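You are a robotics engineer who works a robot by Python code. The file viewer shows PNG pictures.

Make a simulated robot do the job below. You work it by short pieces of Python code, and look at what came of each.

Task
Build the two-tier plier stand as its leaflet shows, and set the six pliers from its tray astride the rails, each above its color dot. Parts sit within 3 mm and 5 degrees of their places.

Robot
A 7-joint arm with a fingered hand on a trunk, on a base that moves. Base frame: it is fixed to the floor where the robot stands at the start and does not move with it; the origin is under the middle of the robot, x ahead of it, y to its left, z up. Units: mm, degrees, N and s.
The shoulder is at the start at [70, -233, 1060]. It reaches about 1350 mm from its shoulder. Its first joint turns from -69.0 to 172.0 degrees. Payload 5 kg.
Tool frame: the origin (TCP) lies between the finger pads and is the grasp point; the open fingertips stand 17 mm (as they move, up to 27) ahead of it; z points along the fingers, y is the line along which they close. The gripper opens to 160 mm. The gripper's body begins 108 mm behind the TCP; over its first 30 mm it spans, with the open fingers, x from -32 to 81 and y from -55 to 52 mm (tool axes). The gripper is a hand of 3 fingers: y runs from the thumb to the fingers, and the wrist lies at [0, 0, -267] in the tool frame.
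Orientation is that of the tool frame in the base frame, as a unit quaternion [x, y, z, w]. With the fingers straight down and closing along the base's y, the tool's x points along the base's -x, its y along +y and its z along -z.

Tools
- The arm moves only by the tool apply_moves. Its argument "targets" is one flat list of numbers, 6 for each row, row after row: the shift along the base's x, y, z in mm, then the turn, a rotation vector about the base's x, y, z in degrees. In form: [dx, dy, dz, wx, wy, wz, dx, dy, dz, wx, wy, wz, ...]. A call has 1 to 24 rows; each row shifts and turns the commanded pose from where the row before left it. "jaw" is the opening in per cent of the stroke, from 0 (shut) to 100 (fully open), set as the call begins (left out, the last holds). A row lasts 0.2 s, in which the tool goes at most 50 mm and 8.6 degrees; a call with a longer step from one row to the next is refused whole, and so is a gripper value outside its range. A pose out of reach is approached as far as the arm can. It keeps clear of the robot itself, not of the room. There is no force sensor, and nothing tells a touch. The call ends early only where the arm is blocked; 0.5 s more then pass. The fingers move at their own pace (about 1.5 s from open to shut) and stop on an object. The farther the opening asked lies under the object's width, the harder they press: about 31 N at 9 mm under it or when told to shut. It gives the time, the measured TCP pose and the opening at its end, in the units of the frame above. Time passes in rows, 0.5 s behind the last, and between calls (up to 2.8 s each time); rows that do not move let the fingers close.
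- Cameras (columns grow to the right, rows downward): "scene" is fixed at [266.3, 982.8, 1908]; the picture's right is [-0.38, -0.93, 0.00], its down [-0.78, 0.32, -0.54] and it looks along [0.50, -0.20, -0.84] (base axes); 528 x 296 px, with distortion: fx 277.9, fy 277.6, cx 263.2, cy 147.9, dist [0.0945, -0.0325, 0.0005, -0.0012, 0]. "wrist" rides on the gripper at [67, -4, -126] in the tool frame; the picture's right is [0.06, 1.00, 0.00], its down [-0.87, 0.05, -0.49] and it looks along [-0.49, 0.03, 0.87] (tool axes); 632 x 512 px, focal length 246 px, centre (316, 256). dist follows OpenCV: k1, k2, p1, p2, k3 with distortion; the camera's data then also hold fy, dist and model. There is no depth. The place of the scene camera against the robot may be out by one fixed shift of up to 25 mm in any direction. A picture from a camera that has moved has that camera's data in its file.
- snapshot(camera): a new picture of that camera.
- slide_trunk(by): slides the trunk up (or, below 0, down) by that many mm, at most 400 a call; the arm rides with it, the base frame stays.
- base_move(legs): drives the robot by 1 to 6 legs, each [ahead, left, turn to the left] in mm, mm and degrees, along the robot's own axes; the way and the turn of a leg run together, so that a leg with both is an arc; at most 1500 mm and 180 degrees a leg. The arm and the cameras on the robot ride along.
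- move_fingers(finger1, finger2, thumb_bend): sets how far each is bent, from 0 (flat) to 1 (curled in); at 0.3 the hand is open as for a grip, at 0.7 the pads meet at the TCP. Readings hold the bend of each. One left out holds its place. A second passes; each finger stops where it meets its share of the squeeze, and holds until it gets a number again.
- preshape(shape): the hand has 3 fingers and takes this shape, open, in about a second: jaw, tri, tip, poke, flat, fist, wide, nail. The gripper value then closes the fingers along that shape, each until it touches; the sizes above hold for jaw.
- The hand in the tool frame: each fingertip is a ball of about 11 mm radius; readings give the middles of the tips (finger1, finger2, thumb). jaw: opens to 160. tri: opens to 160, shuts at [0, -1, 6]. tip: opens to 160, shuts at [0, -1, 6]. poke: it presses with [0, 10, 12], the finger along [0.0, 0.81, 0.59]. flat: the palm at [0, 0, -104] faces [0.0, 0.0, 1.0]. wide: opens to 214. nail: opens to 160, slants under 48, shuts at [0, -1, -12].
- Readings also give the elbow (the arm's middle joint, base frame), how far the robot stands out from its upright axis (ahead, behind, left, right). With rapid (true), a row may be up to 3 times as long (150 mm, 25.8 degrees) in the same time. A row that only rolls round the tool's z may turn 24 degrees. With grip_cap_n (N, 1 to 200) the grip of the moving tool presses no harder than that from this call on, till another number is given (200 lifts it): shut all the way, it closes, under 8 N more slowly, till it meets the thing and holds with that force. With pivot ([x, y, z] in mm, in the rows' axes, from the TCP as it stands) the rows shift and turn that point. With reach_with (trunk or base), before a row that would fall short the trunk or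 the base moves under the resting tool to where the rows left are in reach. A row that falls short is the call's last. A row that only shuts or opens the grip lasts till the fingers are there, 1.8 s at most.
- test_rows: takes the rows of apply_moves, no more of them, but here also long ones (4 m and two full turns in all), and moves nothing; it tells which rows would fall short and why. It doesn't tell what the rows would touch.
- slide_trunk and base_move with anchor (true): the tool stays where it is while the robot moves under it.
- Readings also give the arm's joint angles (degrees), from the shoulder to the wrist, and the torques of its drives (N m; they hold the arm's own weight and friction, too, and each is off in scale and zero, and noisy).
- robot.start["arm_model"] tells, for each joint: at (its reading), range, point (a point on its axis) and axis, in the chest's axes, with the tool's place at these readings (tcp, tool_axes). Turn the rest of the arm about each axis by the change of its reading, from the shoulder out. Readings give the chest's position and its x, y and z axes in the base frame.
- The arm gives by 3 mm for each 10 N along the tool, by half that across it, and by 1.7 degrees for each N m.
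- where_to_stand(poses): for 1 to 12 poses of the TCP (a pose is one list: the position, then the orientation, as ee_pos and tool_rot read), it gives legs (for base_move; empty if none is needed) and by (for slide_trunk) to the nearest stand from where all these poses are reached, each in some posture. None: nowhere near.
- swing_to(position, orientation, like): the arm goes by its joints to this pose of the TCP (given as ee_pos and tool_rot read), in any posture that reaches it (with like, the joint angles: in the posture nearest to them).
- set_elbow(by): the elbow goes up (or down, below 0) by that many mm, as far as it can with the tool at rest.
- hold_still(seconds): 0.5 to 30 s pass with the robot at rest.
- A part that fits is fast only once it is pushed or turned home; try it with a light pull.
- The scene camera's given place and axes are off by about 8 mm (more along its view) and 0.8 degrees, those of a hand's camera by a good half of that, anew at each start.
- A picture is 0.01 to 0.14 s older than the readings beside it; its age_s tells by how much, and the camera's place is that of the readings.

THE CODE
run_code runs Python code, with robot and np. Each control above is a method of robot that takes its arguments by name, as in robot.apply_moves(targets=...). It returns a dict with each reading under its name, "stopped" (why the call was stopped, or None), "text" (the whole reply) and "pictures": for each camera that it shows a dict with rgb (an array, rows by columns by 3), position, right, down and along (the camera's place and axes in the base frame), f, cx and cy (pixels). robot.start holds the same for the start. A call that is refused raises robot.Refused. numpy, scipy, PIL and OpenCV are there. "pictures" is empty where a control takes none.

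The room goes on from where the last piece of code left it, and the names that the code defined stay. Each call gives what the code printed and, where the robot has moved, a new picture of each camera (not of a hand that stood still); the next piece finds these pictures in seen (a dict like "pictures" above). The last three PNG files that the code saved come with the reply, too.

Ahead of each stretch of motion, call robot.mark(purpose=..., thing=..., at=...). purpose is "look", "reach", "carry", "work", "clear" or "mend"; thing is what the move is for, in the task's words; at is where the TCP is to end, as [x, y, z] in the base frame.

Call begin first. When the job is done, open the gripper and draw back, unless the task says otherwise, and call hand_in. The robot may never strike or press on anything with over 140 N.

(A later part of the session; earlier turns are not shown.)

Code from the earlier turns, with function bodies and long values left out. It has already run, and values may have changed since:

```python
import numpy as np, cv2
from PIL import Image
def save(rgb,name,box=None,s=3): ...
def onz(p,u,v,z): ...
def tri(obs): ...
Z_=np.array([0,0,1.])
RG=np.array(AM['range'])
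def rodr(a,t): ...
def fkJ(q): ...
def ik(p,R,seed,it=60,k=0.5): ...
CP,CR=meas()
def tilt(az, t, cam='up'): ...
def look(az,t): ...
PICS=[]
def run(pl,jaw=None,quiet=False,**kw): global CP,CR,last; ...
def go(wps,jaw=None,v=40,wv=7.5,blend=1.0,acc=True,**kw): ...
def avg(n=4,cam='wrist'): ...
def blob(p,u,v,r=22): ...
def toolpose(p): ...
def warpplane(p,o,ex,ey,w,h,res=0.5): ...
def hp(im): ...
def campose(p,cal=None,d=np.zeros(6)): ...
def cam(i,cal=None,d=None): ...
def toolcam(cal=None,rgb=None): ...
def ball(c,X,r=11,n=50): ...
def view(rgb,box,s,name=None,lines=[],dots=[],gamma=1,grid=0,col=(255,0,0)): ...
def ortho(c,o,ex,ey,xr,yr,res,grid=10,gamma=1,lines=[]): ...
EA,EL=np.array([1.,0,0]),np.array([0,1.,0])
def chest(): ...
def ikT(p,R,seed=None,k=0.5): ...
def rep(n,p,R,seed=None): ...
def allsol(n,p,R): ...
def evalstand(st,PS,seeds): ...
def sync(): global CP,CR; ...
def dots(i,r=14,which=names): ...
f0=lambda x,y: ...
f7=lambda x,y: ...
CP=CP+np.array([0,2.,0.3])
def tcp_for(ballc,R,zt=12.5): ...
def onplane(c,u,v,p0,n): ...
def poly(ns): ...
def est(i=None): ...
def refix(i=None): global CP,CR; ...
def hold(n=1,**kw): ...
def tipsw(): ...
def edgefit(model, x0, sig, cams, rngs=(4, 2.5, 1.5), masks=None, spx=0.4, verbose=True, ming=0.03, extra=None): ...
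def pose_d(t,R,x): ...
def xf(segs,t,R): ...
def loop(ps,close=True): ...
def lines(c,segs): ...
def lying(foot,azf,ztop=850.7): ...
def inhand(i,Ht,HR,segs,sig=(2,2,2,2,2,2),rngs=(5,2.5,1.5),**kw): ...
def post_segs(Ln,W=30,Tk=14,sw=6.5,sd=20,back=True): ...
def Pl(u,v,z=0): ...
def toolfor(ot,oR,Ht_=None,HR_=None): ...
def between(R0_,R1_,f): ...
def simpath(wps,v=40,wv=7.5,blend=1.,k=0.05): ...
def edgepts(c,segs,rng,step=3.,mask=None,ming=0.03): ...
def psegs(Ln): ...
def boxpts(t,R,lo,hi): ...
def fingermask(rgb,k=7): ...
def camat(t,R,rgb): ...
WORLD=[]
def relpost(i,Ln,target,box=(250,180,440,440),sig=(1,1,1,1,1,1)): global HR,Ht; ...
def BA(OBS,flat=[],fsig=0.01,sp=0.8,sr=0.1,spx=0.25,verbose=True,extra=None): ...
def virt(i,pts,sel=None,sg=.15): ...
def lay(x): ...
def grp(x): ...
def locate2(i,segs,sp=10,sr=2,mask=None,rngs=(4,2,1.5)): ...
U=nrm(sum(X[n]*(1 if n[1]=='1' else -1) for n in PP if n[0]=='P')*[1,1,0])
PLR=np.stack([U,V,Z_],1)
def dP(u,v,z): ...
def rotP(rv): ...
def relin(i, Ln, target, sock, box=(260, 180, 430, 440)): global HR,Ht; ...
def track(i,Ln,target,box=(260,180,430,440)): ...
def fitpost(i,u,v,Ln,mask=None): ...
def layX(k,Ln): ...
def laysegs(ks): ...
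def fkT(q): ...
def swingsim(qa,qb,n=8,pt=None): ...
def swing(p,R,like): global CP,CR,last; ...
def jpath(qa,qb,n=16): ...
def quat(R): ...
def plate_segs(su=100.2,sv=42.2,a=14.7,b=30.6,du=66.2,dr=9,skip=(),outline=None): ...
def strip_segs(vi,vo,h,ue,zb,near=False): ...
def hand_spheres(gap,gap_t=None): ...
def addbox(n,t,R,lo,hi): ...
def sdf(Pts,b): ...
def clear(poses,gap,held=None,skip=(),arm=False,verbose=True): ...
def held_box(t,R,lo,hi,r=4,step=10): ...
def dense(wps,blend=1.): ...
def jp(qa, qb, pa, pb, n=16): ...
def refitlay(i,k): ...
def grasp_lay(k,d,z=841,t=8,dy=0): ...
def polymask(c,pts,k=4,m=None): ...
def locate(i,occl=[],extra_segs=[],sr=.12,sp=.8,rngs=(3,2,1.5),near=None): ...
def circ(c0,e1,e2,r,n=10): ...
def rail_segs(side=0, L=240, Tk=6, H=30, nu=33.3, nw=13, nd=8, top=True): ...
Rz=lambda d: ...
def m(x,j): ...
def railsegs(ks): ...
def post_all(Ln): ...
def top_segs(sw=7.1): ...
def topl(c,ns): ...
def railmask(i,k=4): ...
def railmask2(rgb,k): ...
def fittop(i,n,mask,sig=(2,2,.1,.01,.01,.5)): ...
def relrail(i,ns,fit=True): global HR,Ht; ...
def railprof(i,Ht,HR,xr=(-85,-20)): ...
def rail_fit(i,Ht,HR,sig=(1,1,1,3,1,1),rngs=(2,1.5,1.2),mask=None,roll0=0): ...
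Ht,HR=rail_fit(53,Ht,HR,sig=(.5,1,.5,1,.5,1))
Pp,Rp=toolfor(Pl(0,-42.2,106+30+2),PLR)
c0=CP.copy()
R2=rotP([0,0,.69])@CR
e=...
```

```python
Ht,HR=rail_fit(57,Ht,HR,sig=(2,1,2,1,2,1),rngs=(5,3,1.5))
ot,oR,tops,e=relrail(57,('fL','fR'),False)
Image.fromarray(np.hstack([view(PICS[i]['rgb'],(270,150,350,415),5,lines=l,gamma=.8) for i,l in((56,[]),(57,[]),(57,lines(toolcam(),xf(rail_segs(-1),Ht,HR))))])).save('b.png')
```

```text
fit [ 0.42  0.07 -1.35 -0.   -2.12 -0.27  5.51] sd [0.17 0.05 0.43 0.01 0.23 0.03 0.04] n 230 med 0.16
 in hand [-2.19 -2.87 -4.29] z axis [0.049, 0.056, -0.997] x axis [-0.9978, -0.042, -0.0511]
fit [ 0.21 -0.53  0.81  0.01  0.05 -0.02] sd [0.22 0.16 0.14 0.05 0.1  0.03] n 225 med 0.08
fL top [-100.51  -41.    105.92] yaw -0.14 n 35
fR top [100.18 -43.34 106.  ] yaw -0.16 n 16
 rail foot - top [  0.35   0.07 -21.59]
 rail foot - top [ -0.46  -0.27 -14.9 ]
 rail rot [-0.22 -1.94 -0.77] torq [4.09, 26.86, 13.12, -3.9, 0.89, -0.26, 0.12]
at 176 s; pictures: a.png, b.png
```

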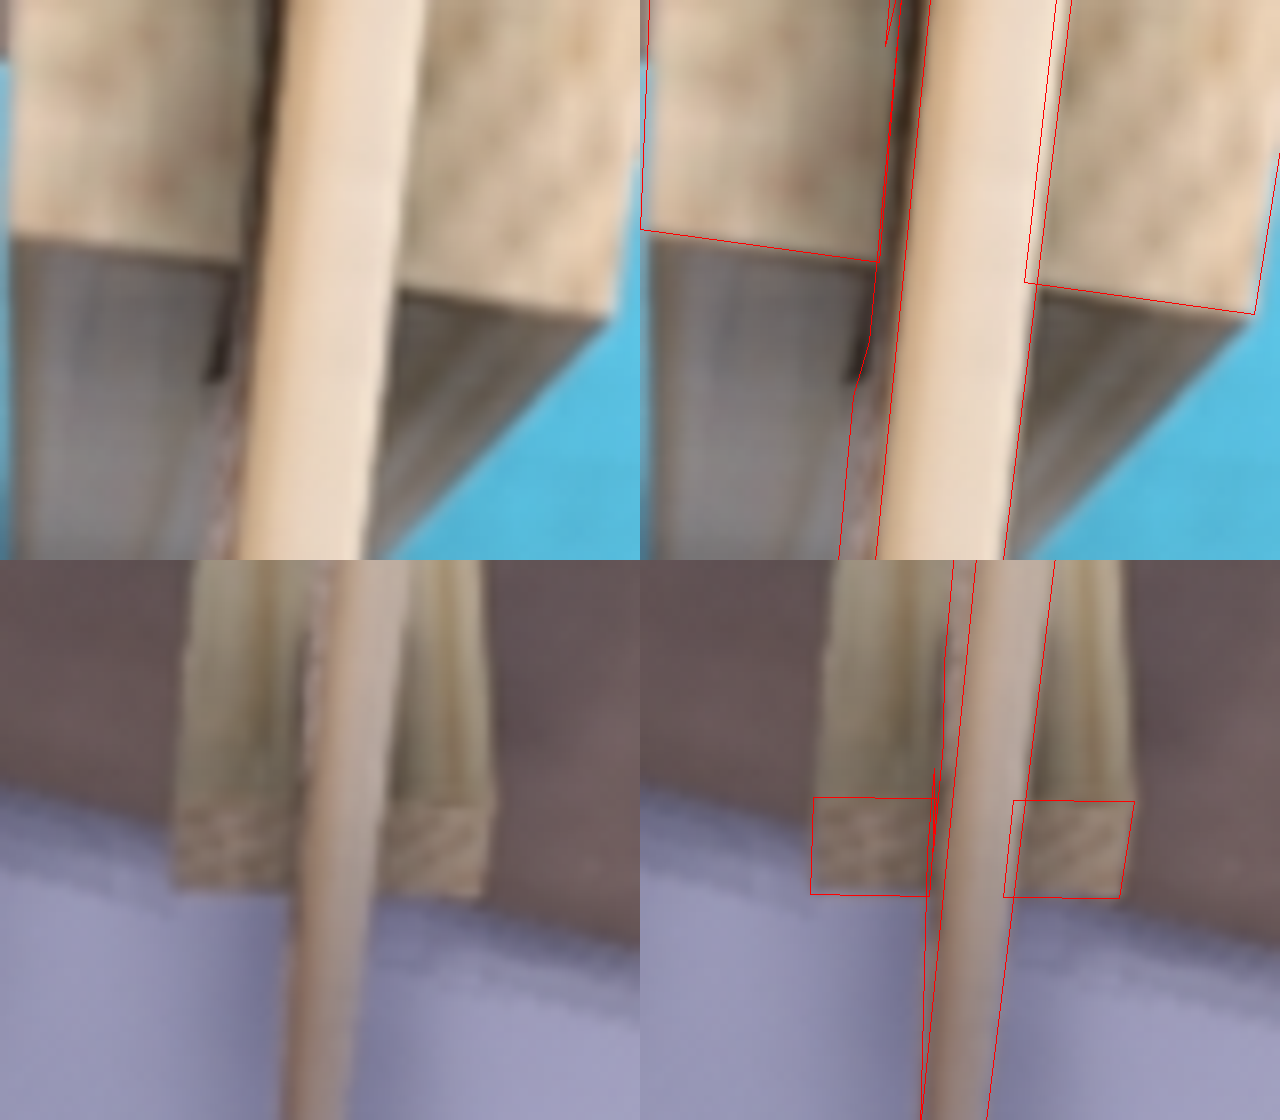

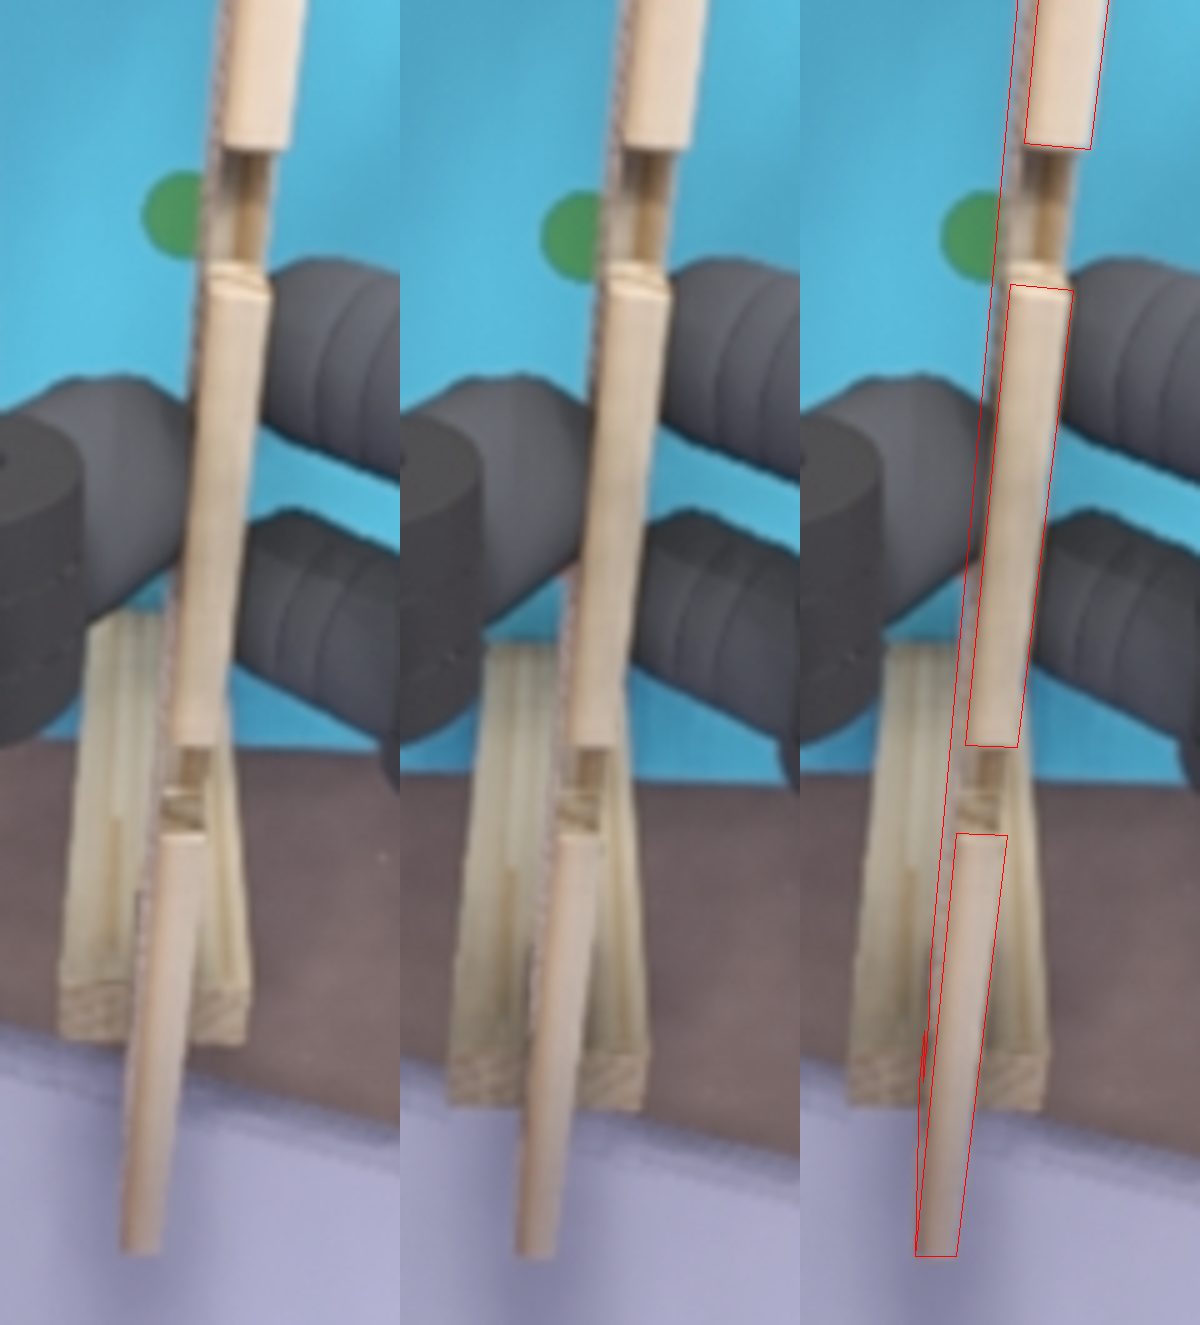

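```python
ot2=Pl(-0.3,-42.1,106+30-24.5);oR2=rotP([-.2,-.3,-.4])@PLR
t,R=est(57);Pn,Rn=toolfor(ot2,oR2);print((Pn-t)@PLR)
go([(CP+Pn-t,Rn@R.T@CR)],v=2.5,wv=.7)
p=avg(3);i=len(PICS)-1;Ht,HR=rail_fit(i,Ht,HR,sig=(1,1,1,1,1,1),rngs=(4,2,1.5));ot,oR,tops,e=relrail(i,('fL','fR'),False)
```

```text
[ 0.8   0.04 -6.13]
t 177.0 pos [1085.3  -366.74  956.8 ] err [-2.83 -0.55  1.2 ] rot err [-0.09  0.43 -0.08] gap 2.7 q [61.9, 101.8, -98.9, 78.3, -53.5, 15.7, 61.5] stopped None
pic 58
fit [ 0.   -0.01 -0.04 -0.   -0.14 -0.11  5.49] sd [0.15 0.04 0.39 0.01 0.21 0.03 0.04] n 233 med 0.17
 in hand [-2.2  -2.88 -4.25] z axis [0.051, 0.056, -0.997] x axis [-0.9976, -0.0439, -0.0536]
fit [ 1.21  0.33  0.54 -0.   -0.03  0.02] sd [0.2  0.14 0.14 0.05 0.09 0.03] n 228 med 0.07
fL top [-99.86 -42.19 105.93] yaw 0.03 n 34
fR top [100.82 -42.54 105.99] yaw -0.28 n 19
 rail foot - top [  0.27   0.2  -24.97]
 rail foot - top [ -0.42  -0.36 -23.73]
 rail rot [-0.3  -0.37 -0.26] torq [4.04, 28.66, 13.77, -3.86, 0.6, -0.41, 0.17]
at 177 s; pictures: scene, wrist, a.png
```

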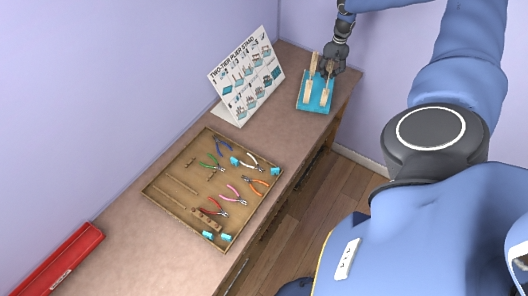

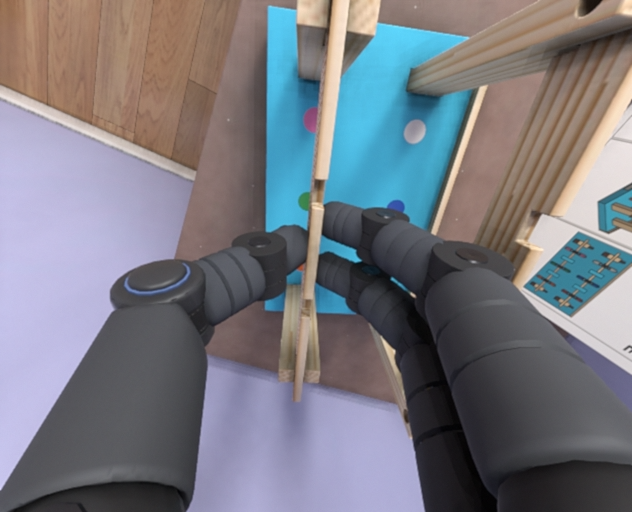

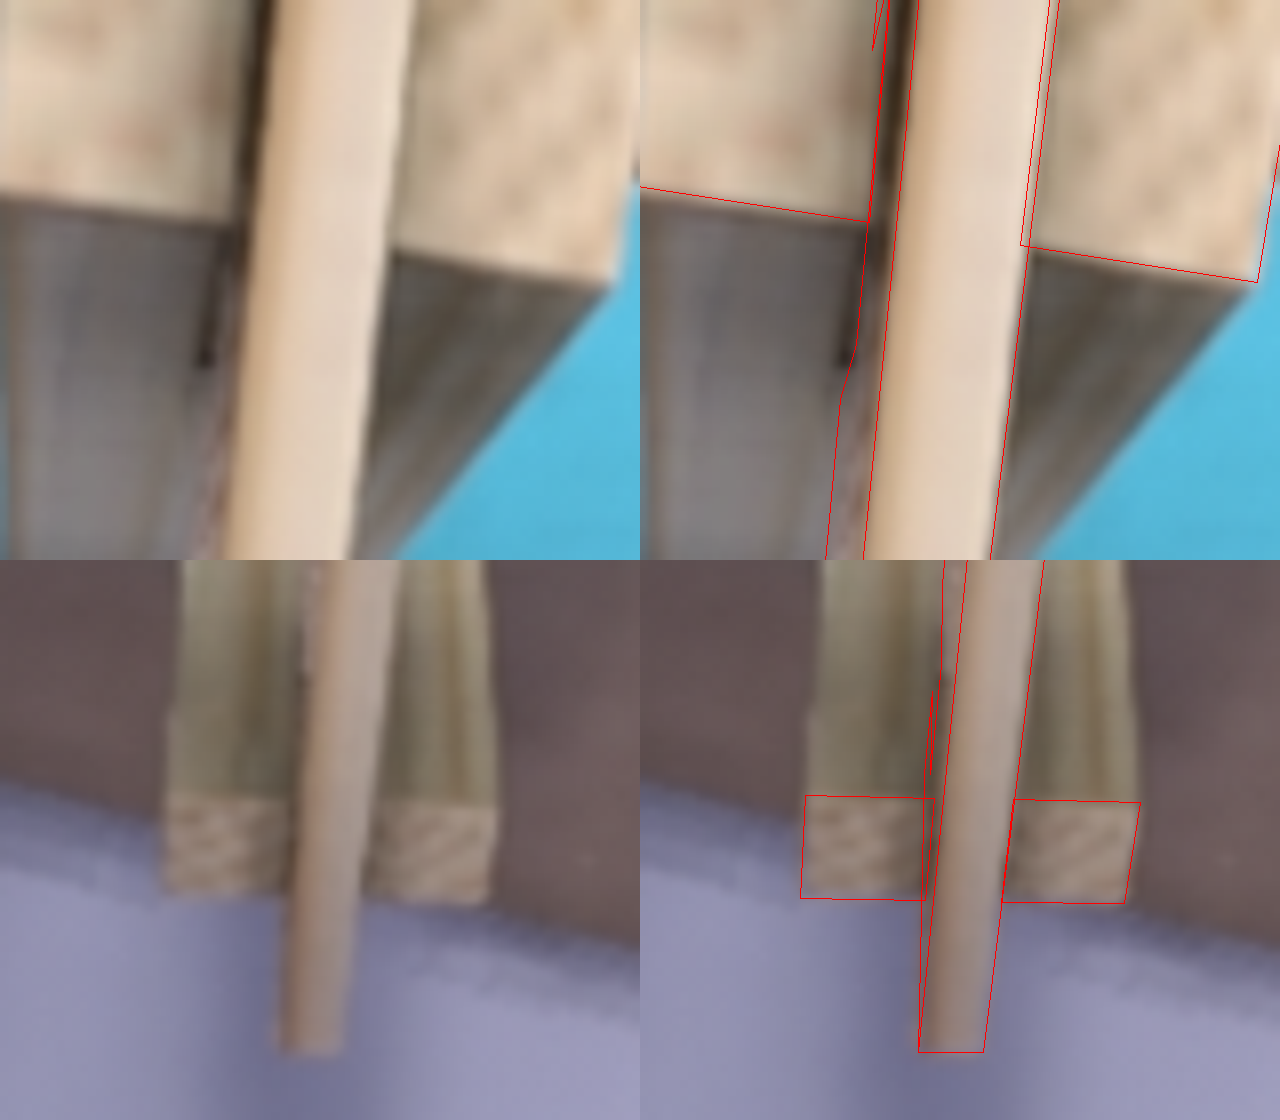

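```python
c0=CP.copy();R2=rotP([0,.25,.15])@CR;run([(c0+dP(-.3,.2,z),R2) for z in(-2,-4,-6,-8.3)])
p=avg(3);i=len(PICS)-1;Ht,HR=rail_fit(i,Ht,HR,sig=(1,1,1,1,1,1),rngs=(4,2,1.5));ot,oR,tops,e=relrail(i,('fL','fR'),False)
view(PICS[0]['rgb'],(390,0,560,210),5,'b.png',grid=10,gamma=.7);view(PICS[7]['rgb'],(325,325,480,400),8,'c.png',grid=10,gamma=.7)
```

```text
t 178.3 pos [1086.18 -366.87  951.  ] err [-2.03 -1.03  3.7 ] rot err [-0.33  0.35 -0.23] gap 2.9 q [61.7, 101.3, -99.4, 77.7, -52.8, 16.0, 61.7] stopped None
pic 59
fit [ 0.12  0.06  0.09 -0.    0.43  0.09  5.49] sd [0.15 0.04 0.39 0.01 0.2  0.03 0.04] n 233 med 0.19
 in hand [-2.31 -2.82 -4.35] z axis [0.044, 0.056, -0.997] x axis [-0.998, -0.0427, -0.0461]
fit [ 0.33  0.11 -0.06 -0.06 -0.01 -0.02] sd [0.19 0.14 0.13 0.05 0.09 0.03] n 232 med 0.07
fL top [-99.86 -42.12 105.96] yaw -0.04 n 30
fR top [100.73 -42.15 105.98] yaw 0.01 n 23
 rail foot - top [  0.29   0.33 -29.67]
 rail foot - top [ -0.3   -0.31 -29.93]
 rail rot [-0.31  0.07 -0.19] torq [3.5, 26.04, 11.64, -4.58, 0.92, -0.6, 0.22]
at 178 s; pictures: scene, wrist, a.png, b.png, c.png
```

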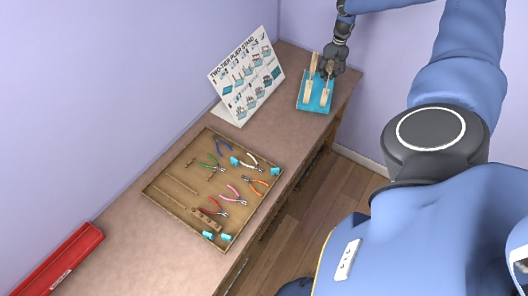

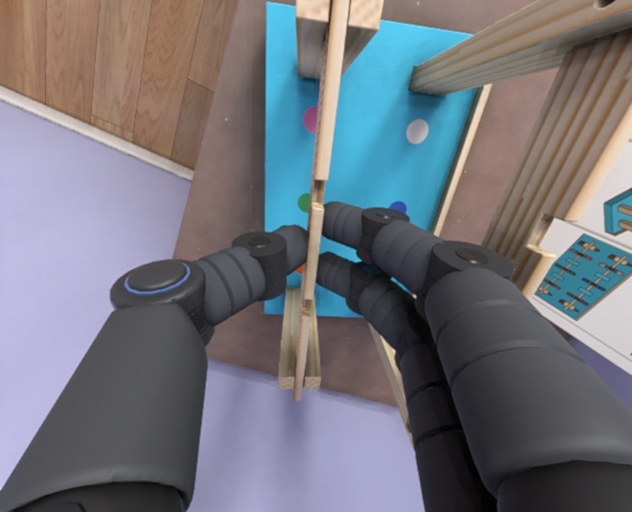

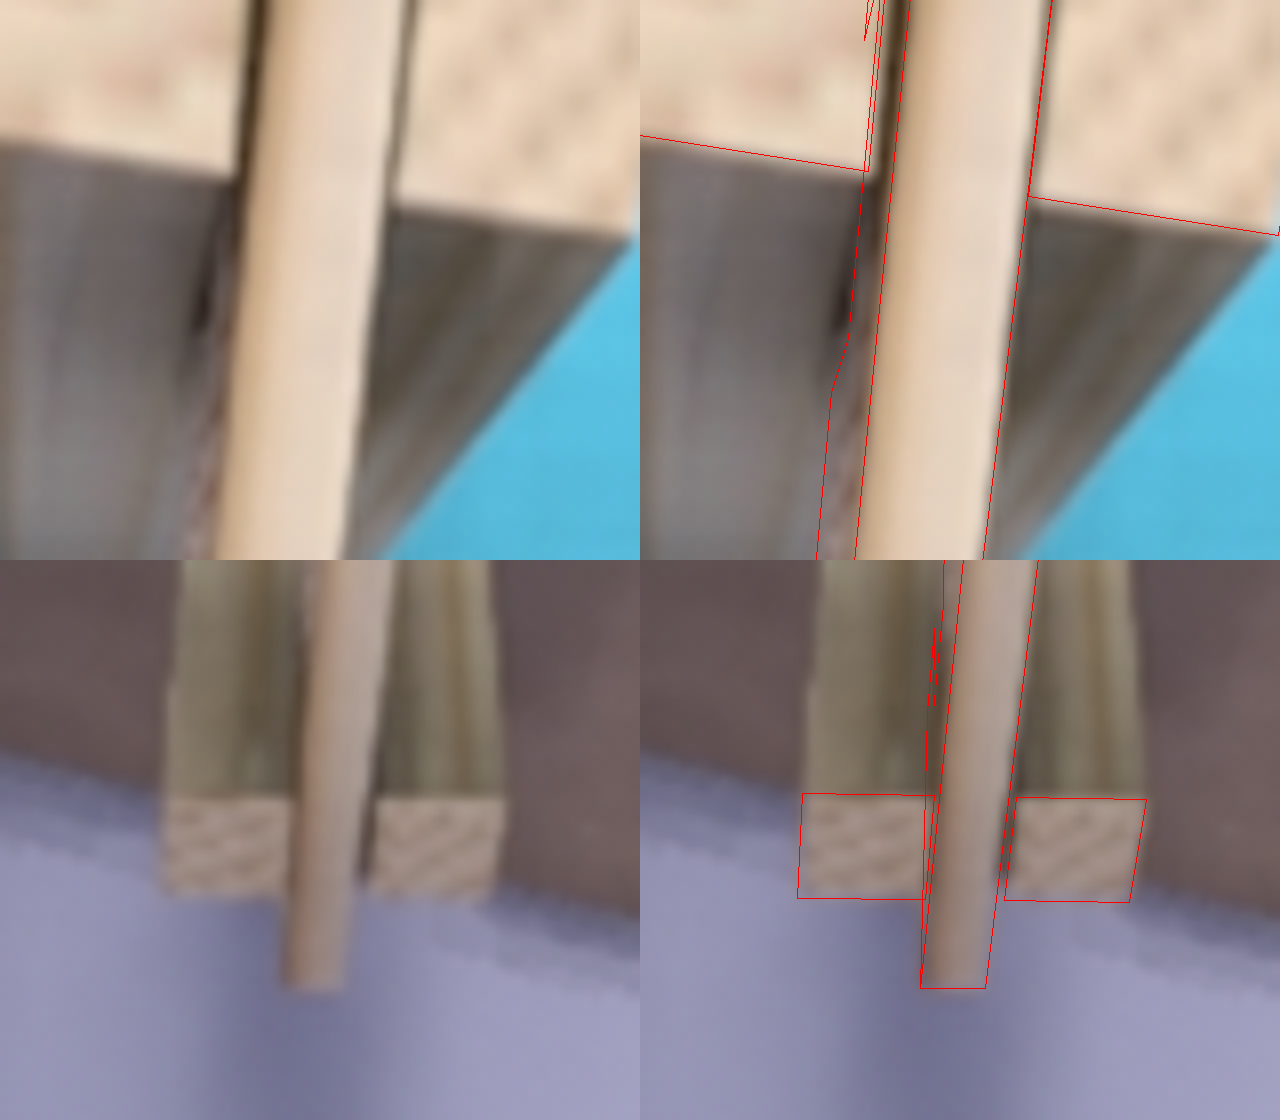

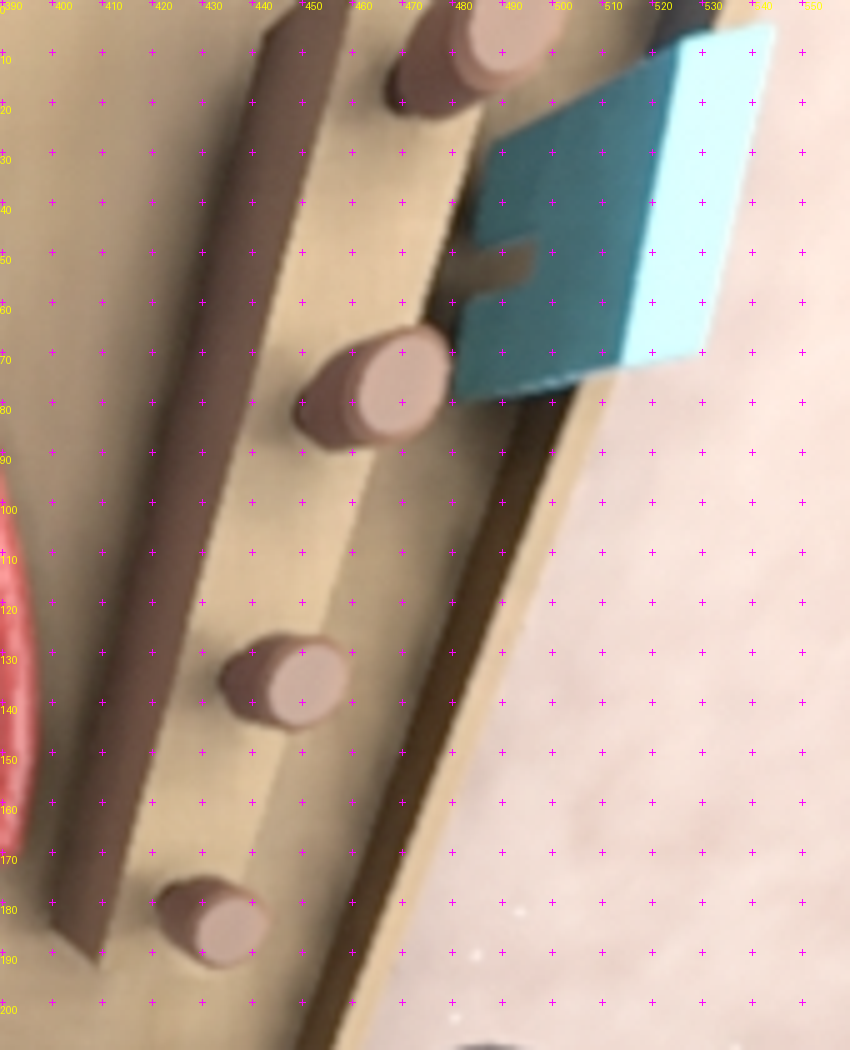

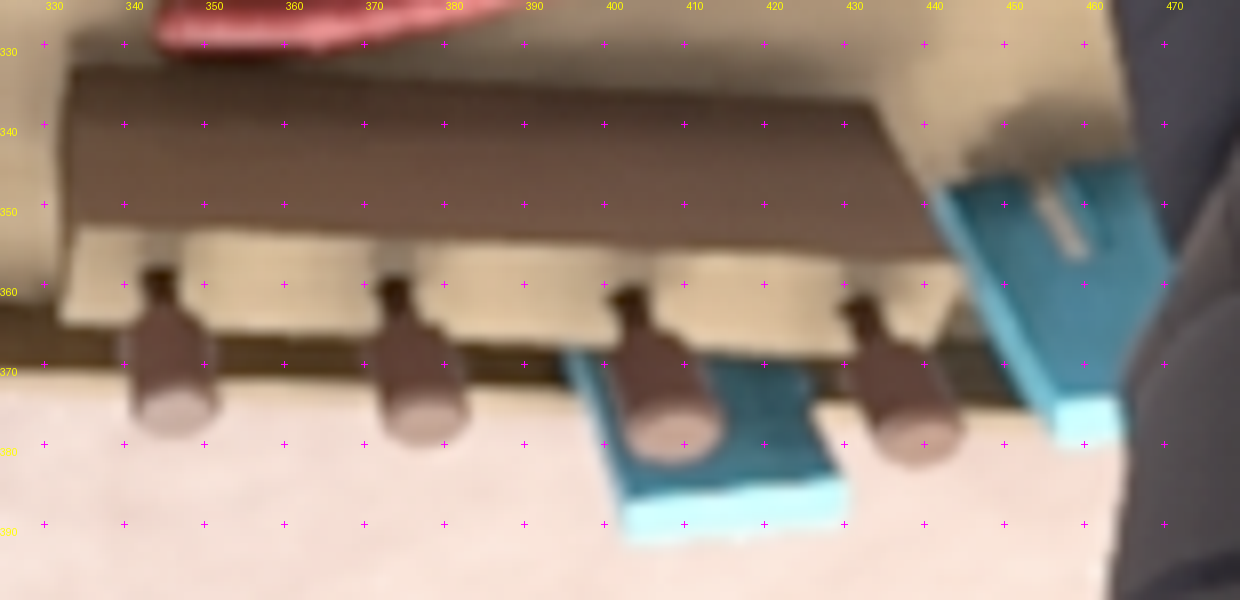

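```python
addbox('rF',Pl(0,-42,106),PLR,(-120,-3,-30),(120,3,0));WORLD.append(boxpts(Pl(0,-42,106),PLR,(-120,-3,-30),(120,3,0)))
g0=lambda x,y:(cam(0),390+x/5-.5,y/5-.5);g7=lambda x,y:(cam(7),325+x/8-.5,325+y/8-.5)
PIN=[]
for a,b in[((230,931),(175,411)),((306,684),(423,423)),((403,381),(672,433)),((510,22),(918,439))]:
    x,e=tri([g0(*a),g7(*b)]);PIN.append(x);print('pin top',x,e)
print('holder corner',tri([g0(98,967),g7(80,227)]),'bottom',tri([g0(50,922),g7(75,65)]))
print('div top',[tri([g0(*a),g7(*b)]) for a,b in[((620,367),(624,498)),((705,352),(624,542)),((681,38),(845,477)),((774,26),(848,525))]])
print('pin neck',onz(*g7(160,272),856),[onplane(*g7(*uv),PIN[0],EL) for uv in[(160,272),(165,320),(135,370),(215,370),(143,290),(178,290)]])
print('div2',onz(*g7(935,187),826),onz(*g7(1140,160),826),onz(*g7(1055,405),874),onz(*g7(1057,445),874))
azU=np.degrees(np.arctan2(U[1],U[0]));azV=azU+90
for t in(0,20,40):
  for nm,u,v,z in[('bL',-100,20,134),('bR',100,20,134),('fL',-100,-64,96),('fR',100,-64,96)]:
    allsol(f't{t} {nm}',Pl(u,v,z),tilt(azV,90-t))
```

```text
pin top [1222.1   498.81  882.14] [0.2, 0.2]
pin top [1184.13  499.33  882.13] [0.2, 0.2]
pin top [1145.52  500.44  881.61] [0.3, 0.3]
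pin top [1108.25  499.82  881.86] [0.1, 0.1]
holder corner (array([1235.64,  487.05,  859.13]), [0.1, 0.1]) bottom (array([1234.45,  487.04,  826.35]), [0.3, 0.3])
div top [(array([1139.49,  539.07,  867.55]), [0.1, 0.1]), (array([1137.01,  550.41,  868.18]), [0.0, 0.0]), (array([1104.22,  530.62,  867.99]), [0.3, 0.3]), (array([1102.4 ,  540.66,  870.23]), [0.5, 0.5])]
pin neck [1221.09  501.12  856.  ] [array([1221.56,  498.81,  857.8 ]), array([1221.72,  498.81,  866.54]), array([1227.3 ,  498.81,  875.41]), array([1214.95,  498.81,  874.95]), array([1224.65,  498.81,  861.25]), array([1219.03,  498.81,  861.02])]
div2 [1076.87  509.29  826.  ] [1042.54  500.34  826.  ] [1082.17  501.65  874.  ] [1078.34  511.61  874.  ]
t0 bL [ -57.   69.  -12.   70.   75.   31. -172.] marg 0 elbow [ 647. -216. 1371.] J5 [ 766. -327.  977.]
t0 bL [-35.  31.  58.  75. -54.  43. 108.] marg 30 elbow [ 507.  -37. 1126.] J5 [ 786. -348. 1044.]
t0 bL [-47.  36.  45.  79. -23.  51. 127.] marg 19 elbow [ 470.  -85. 1198.] J5 [ 787. -323. 1041.]
t0 bL [-52.  41.  37.  80.  -3.  52. 140.] marg 13 elbow [ 470. -116. 1242.] J5 [ 784. -310. 1031.]
t0 bR [ -15.   57.   -1.   21.   53.   78. -164.] marg 8 elbow [ 744. -139. 1209.] J5 [ 876. -457.  957.]
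t0 bR [-24.  59.  28.  30. -43.  74. 111.] marg 27 elbow [ 715. -167. 1250.] J5 [ 889. -510. 1068.]
t0 bR [  31.   53.  136.   33.   37. -114.  -63.] marg 0 elbow [ 922.  -95. 1234.] J5 [ 948. -483. 1060.]
t0 bR [-31.  56.  27.  39. -14.  73. 137.] marg 34 elbow [ 671. -165. 1245.] J5 [ 876. -480. 1044.]
t0 fL [ -56.   57.   -3.   64.   70.   45. -172.] marg 0 elbow [ 565. -185. 1314.] J5 [ 694. -332.  936.]
t0 fL [-41.  32.  56.  68. -54.  53. 103.] marg 25 elbow [ 478.  -53. 1156.] J5 [ 720. -376. 1019.]
t0 fL [-51.  36.  43.  73. -18.  60. 128.] marg 14 elbow [ 447.  -88. 1219.] J5 [ 717. -342. 1010.]
t0 fL [-54.  39.  36.  74.   0.  61. 140.] marg 11 elbow [ 448. -107. 1246.] J5 [ 714. -329.  998.]
t0 fR [-24.  58.  19.  22. -21.  86. 129.] marg 19 elbow [ 706. -161. 1237.] J5 [ 820. -508. 1019.]
t20 bL [ -16.   93.  -82.   81.   79.    8. -170.] marg 1 elbow [ 812. -222. 1507.] J5 [ 785. -357. 1104.]
t20 bL [-39.  33.  62.  85. -59.  22. 115.] marg 25 elbow [ 490.  -58. 1155.] J5 [ 801. -349. 1135.]
t20 bL [ 113.  132. -138.   89.   -8.   35.  143.] marg 9 elbow [ 468. -166. 1349.] J5 [ 801. -319. 1132.]
t20 bL [  12.   93. -108.   81.   77.   10. -171.] marg 1 elbow [ 799. -225. 1510.] J5 [ 785. -354. 1104.]
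t20 bR [ -35.   75.  -31.   39.   65.   41. -152.] marg 18 elbow [ 736. -212. 1361.] J5 [ 850. -502. 1071.]
t20 bR [-34.  59.  45.  43. -57.  46. 107.] marg 27 elbow [ 669. -182. 1277.] J5 [ 896. -522. 1158.]
t20 bR [ -27.   75.  -46.   34.   72.   36. -145.] marg 12 elbow [ 752. -207. 1352.] J5 [ 847. -512. 1071.]
t20 bR [  36.   46.  114.   50.   35. -113.  -54.] marg 1 elbow [ 977.  -43. 1213.] J5 [ 978. -460. 1128.]
t20 bR [-50.  61.  33.  53. -16.  55. 141.] marg 16 elbow [ 631. -202. 1330.] J5 [ 887. -483. 1139.]
t20 bR [ 140.  121. -138.   48.  -44.   50.  118.] marg 8 elbow [ 649. -188. 1293.] J5 [ 896. -507. 1155.]
t20 fL [-44.  32.  63.  79. -60.  30. 109.] marg 21 elbow [ 454.  -57. 1175.] J5 [ 730. -374. 1106.]
t20 fL [ 116.  139. -135.   84.  -18.   42.  133.] marg 8 elbow [ 428. -134. 1315.] J5 [ 732. -344. 1104.]
t20 fR [ -32.   65.  -20.   27.   64.   59. -153.] marg 18 elbow [ 696. -185. 1284.] J5 [ 782. -507. 1019.]
t20 fR [-37.  60.  37.  34. -54.  59. 104.] marg 29 elbow [ 668. -188. 1291.] J5 [ 837. -543. 1127.]
t20 fR [  26.   51.  123.   41.   38. -113.  -61.] marg 2 elbow [ 908.  -86. 1209.] J5 [ 904. -496. 1096.]
t20 fR [-49.  60.  29.  46. -14.  63. 140.] marg 16 elbow [ 617. -196. 1317.] J5 [ 819. -503. 1102.]
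t20 fR [ 138.  121. -144.   39.  -43.   61.  114.] marg 3 elbow [ 645. -190. 1296.] J5 [ 833. -530. 1123.]
t40 bL [-44.  39.  63.  91. -64.   5. 125.] marg 19 elbow [ 499. -103. 1203.] J5 [ 851. -342. 1220.]
t40 bL [ -19.  105.  -77.   92.   57.    9. -172.] marg 0 elbow [ 849. -203. 1618.] J5 [ 843. -334. 1213.]
t40 bL [  68.  113. -126.   95.   15.   21.  166.] marg 5 elbow [ 620. -232. 1569.] J5 [ 847. -313. 1218.]
t40 bL [ 105.  128. -128.   95.  -26.   20.  144.] marg 19 elbow [ 492. -192. 1409.] J5 [ 855. -318. 1226.]
t40 bR [ -26.   93.  -63.   54.   58.   27. -152.] marg 20 elbow [ 821. -219. 1502.] J5 [ 898. -502. 1193.]
t40 bR [-38.  61.  51.  52. -64.  23. 112.] marg 20 elbow [ 664. -194. 1305.] J5 [ 937. -514. 1237.]
t40 bR [ -11.   93.  -77.   54.   57.   29. -153.] marg 19 elbow [ 816. -221. 1503.] J5 [ 898. -500. 1192.]
t40 bR [  33.   41.   97.   59.   36. -110.  -45.] marg 5 elbow [ 981.   -8. 1179.] J5 [1024. -431. 1183.]
t40 bR [  17.   93. -101.   55.   53.   31. -155.] marg 16 elbow [ 805. -223. 1505.] J5 [ 898. -496. 1192.]
t40 bR [ 118.  113. -137.   60.  -32.   39.  138.] marg 10 elbow [ 645. -223. 1400.] J5 [ 940. -480. 1232.]
t40 fL [-47.  35.  65.  87. -65.  10. 118.] marg 18 elbow [ 457.  -85. 1208.] J5 [ 777. -365. 1187.]
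t40 fL [ -23.  100.  -82.   87.   66.    9. -172.] marg 0 elbow [ 836. -213. 1568.] J5 [ 764. -363. 1175.]
t40 fL [  80.  119. -137.   92.   11.   27.  159.] marg 10 elbow [ 553. -222. 1531.] J5 [ 773. -332. 1183.]
t40 fL [ 103.  131. -131.   92.  -22.   26.  140.] marg 15 elbow [ 456. -179. 1415.] J5 [ 782. -339. 1192.]
t40 fR [ -32.   86.  -63.   44.   67.   28. -148.] marg 17 elbow [ 783. -223. 1443.] J5 [ 818. -532. 1153.]
t40 fR [-43.  60.  51.  46. -64.  30. 106.] marg 20 elbow [ 641. -195. 1309.] J5 [ 869. -539. 1204.]
t40 fR [ -18.   86.  -80.   43.   69.   25. -145.] marg 15 elbow [ 790. -221. 1439.] J5 [ 818. -536. 1154.]
t40 fR [  26.   44.  104.   54.   38. -110.  -52.] marg 4 elbow [ 932.  -41. 1174.] J5 [ 952. -466. 1150.]
t40 fR [  -6.   85.  -95.   42.   71.   23. -144.] marg 13 elbow [ 797. -219. 1435.] J5 [ 819. -539. 1156.]
t40 fR [ 123.  117. -137.   53.  -41.   42.  125.] marg 9 elbow [ 620. -212. 1365.] J5 [ 873. -513. 1201.]
at 178 s; pictures: none, as the robot has not moved
```

```python
print(tri([(cam(5),441,436),(cam(12),185,227)]),tri([(cam(6),363,437),(cam(18),196,199)]))
def ikS(st,p,R,sd,k=.3):
    ar,lr,hd,hz=st;Rb=rodr(Z_,np.radians(hd));o=np.array([ar,lr,hz])
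    q,e=ik((np.array(p)-o)@Rb,Rb.T@R,sd,50,k);ps=fkJ(q)[3]@Rb.T+o
    return q,(np.minimum(q-RG[:,0],RG[:,1]-q).min() if e<1.5 else -99),ps
Rpl=tilt(azV,78)
for st in [(565,538,13.3,1524),(565,538,13.3,1400),(565,380,13.3,1524),(565,380,13.3,1400),(520,300,13.3,1450),(480,300,25,1450),(450,250,13.3,1450),(560,380,-10,1450)]:
    print(st)
    for az in(0,180):
        for sd in([70,50,-90,95,-70,-15,60],[70,50,-90,95,-70,-15,-120]):
            q,m_,ps=ikS(st,[1165,499,880],look(az,12),sd)
            if m_>0: print('  pick',az,q.round(),int(m_))
    for nm,u,v,z in[('bL',-100,15,134),('fR',100,-125,96)]:
        for sd in([60,100,-110,80,30,20,-170],[80,125,-120,70,-20,40,130],[-30,60,30,60,-30,50,120],[30,90,-100,70,60,20,-150]):
            q,m_,ps=ikS(st,Pl(u,v,z),Rpl,sd)
            if m_>3: print('  ',nm,q.round(),int(m_),'elbow',ps[3].round(),'J5',ps[4].round())
```

```text
(array([1537.22, -645.51,  811.86]), [2.4, 2.4]) (array([1531.49, -637.91,  816.22]), [1.1, 1.1])
(565, 538, 13.3, 1524)
  pick 0 [  75.   39. -112.  119.  -67.  -37.   90.] 17
  pick 0 [  72.   40. -109.  119.  -69.  -38.   89.] 14
  pick 180 [  79.   38. -113.  107.  -66.   -5. -100.] 18
   bL [ 124.  140. -135.   85.  -20.   41.  133.] 7 elbow [ 456. -120. 1270.] J5 [ 788. -324. 1098.]
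   bL [-42.  33.  58.  81. -50.  34. 115.] 24 elbow [ 480.  -60. 1170.] J5 [ 788. -346. 1102.]
   fR [-37.  59.  25.  27. -35.  79. 117.] 24 elbow [ 664. -183. 1286.] J5 [ 779. -540. 1085.]
(565, 538, 13.3, 1400)
  pick 0 [  94.   37. -120.  128.  -68.  -26.  101.] 15
  pick 0 [  92.   38. -119.  128.  -69.  -27.  101.] 14
  pick 180 [  93.   39. -117.  116.  -67.    4.  -93.] 17
   bL [ 113.  139. -125.   95.  -16.   38.  144.] 7 elbow [ 421. -137. 1220.] J5 [ 781. -322. 1088.]
   bL [-43.  32.  69.  92. -57.  28. 124.] 23 elbow [ 468.  -60. 1053.] J5 [ 781. -346. 1092.]
   fR [ 123.  125. -127.   49.  -39.   67.  122.] 19 elbow [ 562. -192. 1220.] J5 [ 758. -543. 1080.]
   fR [-53.  56.  55.  44. -54.  65. 110.] 12 elbow [ 583. -194. 1211.] J5 [ 763. -559. 1088.]
   fR [ -51.   63.    4.   33.   74.   62. -143.] 10 elbow [ 636. -202. 1213.] J5 [ 721. -534.  961.]
(565, 380, 13.3, 1524)
  pick 0 [  80.   19. -117.  110.  -67.  -30.  103.] 17
  pick 0 [  79.   20. -115.  109.  -69.  -31.  102.] 15
  pick 180 [  80.   22. -114.   98.  -64.   -0.  -91.] 19
   bL [-40.  20.  56. 101. -48.  21. 118.] 25 elbow [ 426. -119. 1115.] J5 [ 778. -356. 1086.]
   fR [ -55.   71.  -27.   58.   80.   28. -162.] 3 elbow [ 668. -376. 1383.] J5 [ 701. -568. 1005.]
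   fR [ 127.  139. -134.   70.  -30.   52.  123.] 7 elbow [ 473. -280. 1259.] J5 [ 740. -556. 1074.]
   fR [-46.  38.  54.  67. -50.  48. 109.] 19 elbow [ 488. -260. 1217.] J5 [ 740. -574. 1078.]
   fR [ -55.   71.  -26.   58.   80.   28. -162.] 4 elbow [ 666. -376. 1384.] J5 [ 701. -567. 1005.]
(565, 380, 13.3, 1400)
  pick 0 [  96.   17. -121.  119.  -66.  -19.  112.] 18
  pick 0 [  95.   18. -120.  119.  -67.  -20.  112.] 16
  pick 180 [  93.   23. -116.  107.  -64.    8.  -84.] 19
   bL [ 102.  137. -135.  114.    6.   24.  149.] 9 elbow [ 407. -310. 1293.] J5 [ 772. -341. 1076.]
   bL [-40.  20.  66. 112. -54.  16. 129.] 26 elbow [ 426. -125.  995.] J5 [ 774. -357. 1078.]
   fR [ 116.  140. -123.   83.  -25.   49.  135.] 6 elbow [ 423. -289. 1201.] J5 [ 730. -550. 1063.]
   fR [-48.  35.  69.  78. -58.  39. 116.] 17 elbow [ 457. -249. 1099.] J5 [ 729. -575. 1069.]
(520, 300, 13.3, 1450)
  pick 0 [  89.   12. -117.  104.  -66.  -19.  105.] 17
  pick 0 [  88.   12. -116.  104.  -68.  -20.  104.] 16
  pick 180 [  88.   14. -115.   92.  -64.   10.  -89.] 19
   bL [-37.  18.  55. 115. -47.  10. 126.] 28 elbow [ 393. -178. 1020.] J5 [ 773. -365. 1071.]
   fR [ 119.  140. -133.   89.  -16.   41.  137.] 6 elbow [ 384. -361. 1228.] J5 [ 722. -557. 1057.]
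   fR [-43.  31.  62.  86. -53.  32. 117.] 22 elbow [ 415. -289. 1098.] J5 [ 722. -581. 1061.]
(480, 300, 25, 1450)
  pick 0 [  89.   27. -117.  107.  -67.  -20.  104.] 16
  pick 180 [  88.   28. -115.   94.  -64.    9.  -90.] 19
  pick 180 [  87.   29. -114.   94.  -65.    8.  -90.] 18
   bL [-40.  12.  67. 112. -49.  12. 125.] 26 elbow [ 402. -160. 1022.] J5 [ 773. -363. 1073.]
   fR [-47.  25.  72.  81. -55.  34. 115.] 18 elbow [ 429. -276. 1107.] J5 [ 724. -581. 1064.]
(450, 250, 13.3, 1450)
  pick 0 [  87.    9. -114.   92.  -67.  -15.   96.] 17
  pick 0 [  86.   10. -112.   91.  -69.  -16.   95.] 15
  pick 180 [  88.    8. -116.   77.  -65.   16.  -96.] 18
   bL [-33.  21.  47. 116. -41.   3. 127.] 28 elbow [ 370. -243. 1006.] J5 [ 772. -372. 1062.]
   fR [ 123.  138. -137.   93.  -14.   33.  139.] 9 elbow [ 348. -420. 1210.] J5 [ 715. -566. 1051.]
   fR [-38.  31.  58.  90. -50.  25. 120.] 27 elbow [ 376. -329. 1071.] J5 [ 715. -586. 1053.]
(560, 380, -10, 1450)
  pick 0 [  88.   -4. -116.  103.  -67.  -19.   96.] 17
  pick 0 [  87.   -4. -115.  103.  -68.  -20.   96.] 16
  pick 180 [  89.   -5. -116.   89.  -65.   11.  -96.] 17
   bL [  58.   88. -115.  108.   38.   13.  161.] 11 elbow [ 526. -419. 1409.] J5 [ 769. -354. 1065.]
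   bL [-25.  40.  27. 107. -40.  13. 129.] 36 elbow [ 379. -201. 1053.] J5 [ 773. -361. 1074.]
   fR [-24.  53.  27.  77. -44.  38. 121.] 40 elbow [ 409. -298. 1143.] J5 [ 725. -572. 1065.]
at 178 s; pictures: none, as the robot has not moved
```

```python
import inspect
print(CP,CR.as_quat() if hasattr(CR,'as_quat') else CR)
print({k:v for k,v in last.items() if k not in('pictures','text')})
```

```text
[1088.21 -365.84  947.3 ] [[-0.38  0.93  0.03]
 [ 0.92  0.37  0.07]
 [ 0.05  0.06 -1.  ]]
{'stopped': None, 'time': 178.3, 'ee_pos': [1102.4, 314.8, 951.0], 'tool_rot': [0.288, 0.957, 0.03, -0.015], 'finger_gap': 2.9, 'shape': 'jaw', 'bend': [0.71, 0.71, 0.68], 'fingertips': [[15.3, 8.9, 6.3], [-14.5, 6.7, 5.1], [0.5, -13.9, 3.4]], 'joint angles': [61.7, 101.3, -99.4, 77.7, -52.8, 16.0, 61.7], 'joint torques': [3.5, 26.04, 11.64, -4.58, 0.92, -0.6, 0.22], 'elbow': [740.2, 234.2, 1551.6], "joints allow a turn about the tool's z of": [110.0, -240.0], 'trunk travel left (down, up)': [-912.0, 28.0], 'robot x, y, heading': [153.0, 767.9, 47.8], 'stands out': [366.0, 280.0, 280.0, 1078.0], 'chest position': [158.7, 762.2, 1520.5], 'chest axes': [[0.6722, 0.7404, -0.0008], [-0.7403, 0.6722, 0.0066], [0.0054, -0.0038, 1.0]]}
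at 178 s; pictures: none, as the robot has not moved
```

```python
print(len(PICS),PIN)
for i in (0,7,41,43,44,51,52,59): 
    t_,R_=toolpose(PICS[i]);print(i,t_.round(),R_[:,2].round(2),R_[:,0].round(2))
save(np.hstack([PICS[59]['rgb'],PICS[52]['rgb']]),'a.png',s=1.3)
save(np.hstack([PICS[7]['rgb'],PICS[41]['rgb']]),'b.png',s=1.3)
sc=robot.snapshot(camera='scene')['pictures']['scene'];save(sc['rgb'],'c.png',s=2.5)
```

```text
60 [array([1222.1 ,  498.81,  882.14]), array([1184.13,  499.33,  882.13]), array([1145.52,  500.44,  881.61]), array([1108.25,  499.82,  881.86])]
0 [1239.  398.  980.] [-0.   -0.01 -1.  ] [-1. -0.  0.]
7 [1270.  293.  951.] [-0.  0. -1.] [-0. -1. -0.]
41 [1319.  349.  888.] [-0. -0. -1.] [-1.    0.01  0.  ]
43 [1332.  352.  854.] [-0.05 -0.   -1.  ] [-1.    0.01  0.05]
44 [1330.  350.  899.] [-0.06 -0.   -1.  ] [-1.    0.01  0.06]
51 [1331.  316.  884.] [-0.06  0.01 -1.  ] [-1.    0.01  0.06]
52 [1333.  318.  897.] [-0.05 -0.   -1.  ] [-1.    0.01  0.05]
59 [1086. -367.  952.] [ 0.03  0.06 -1.  ] [-0.37  0.93  0.05]
at 178 s; pictures: a.png, b.png, c.png
```

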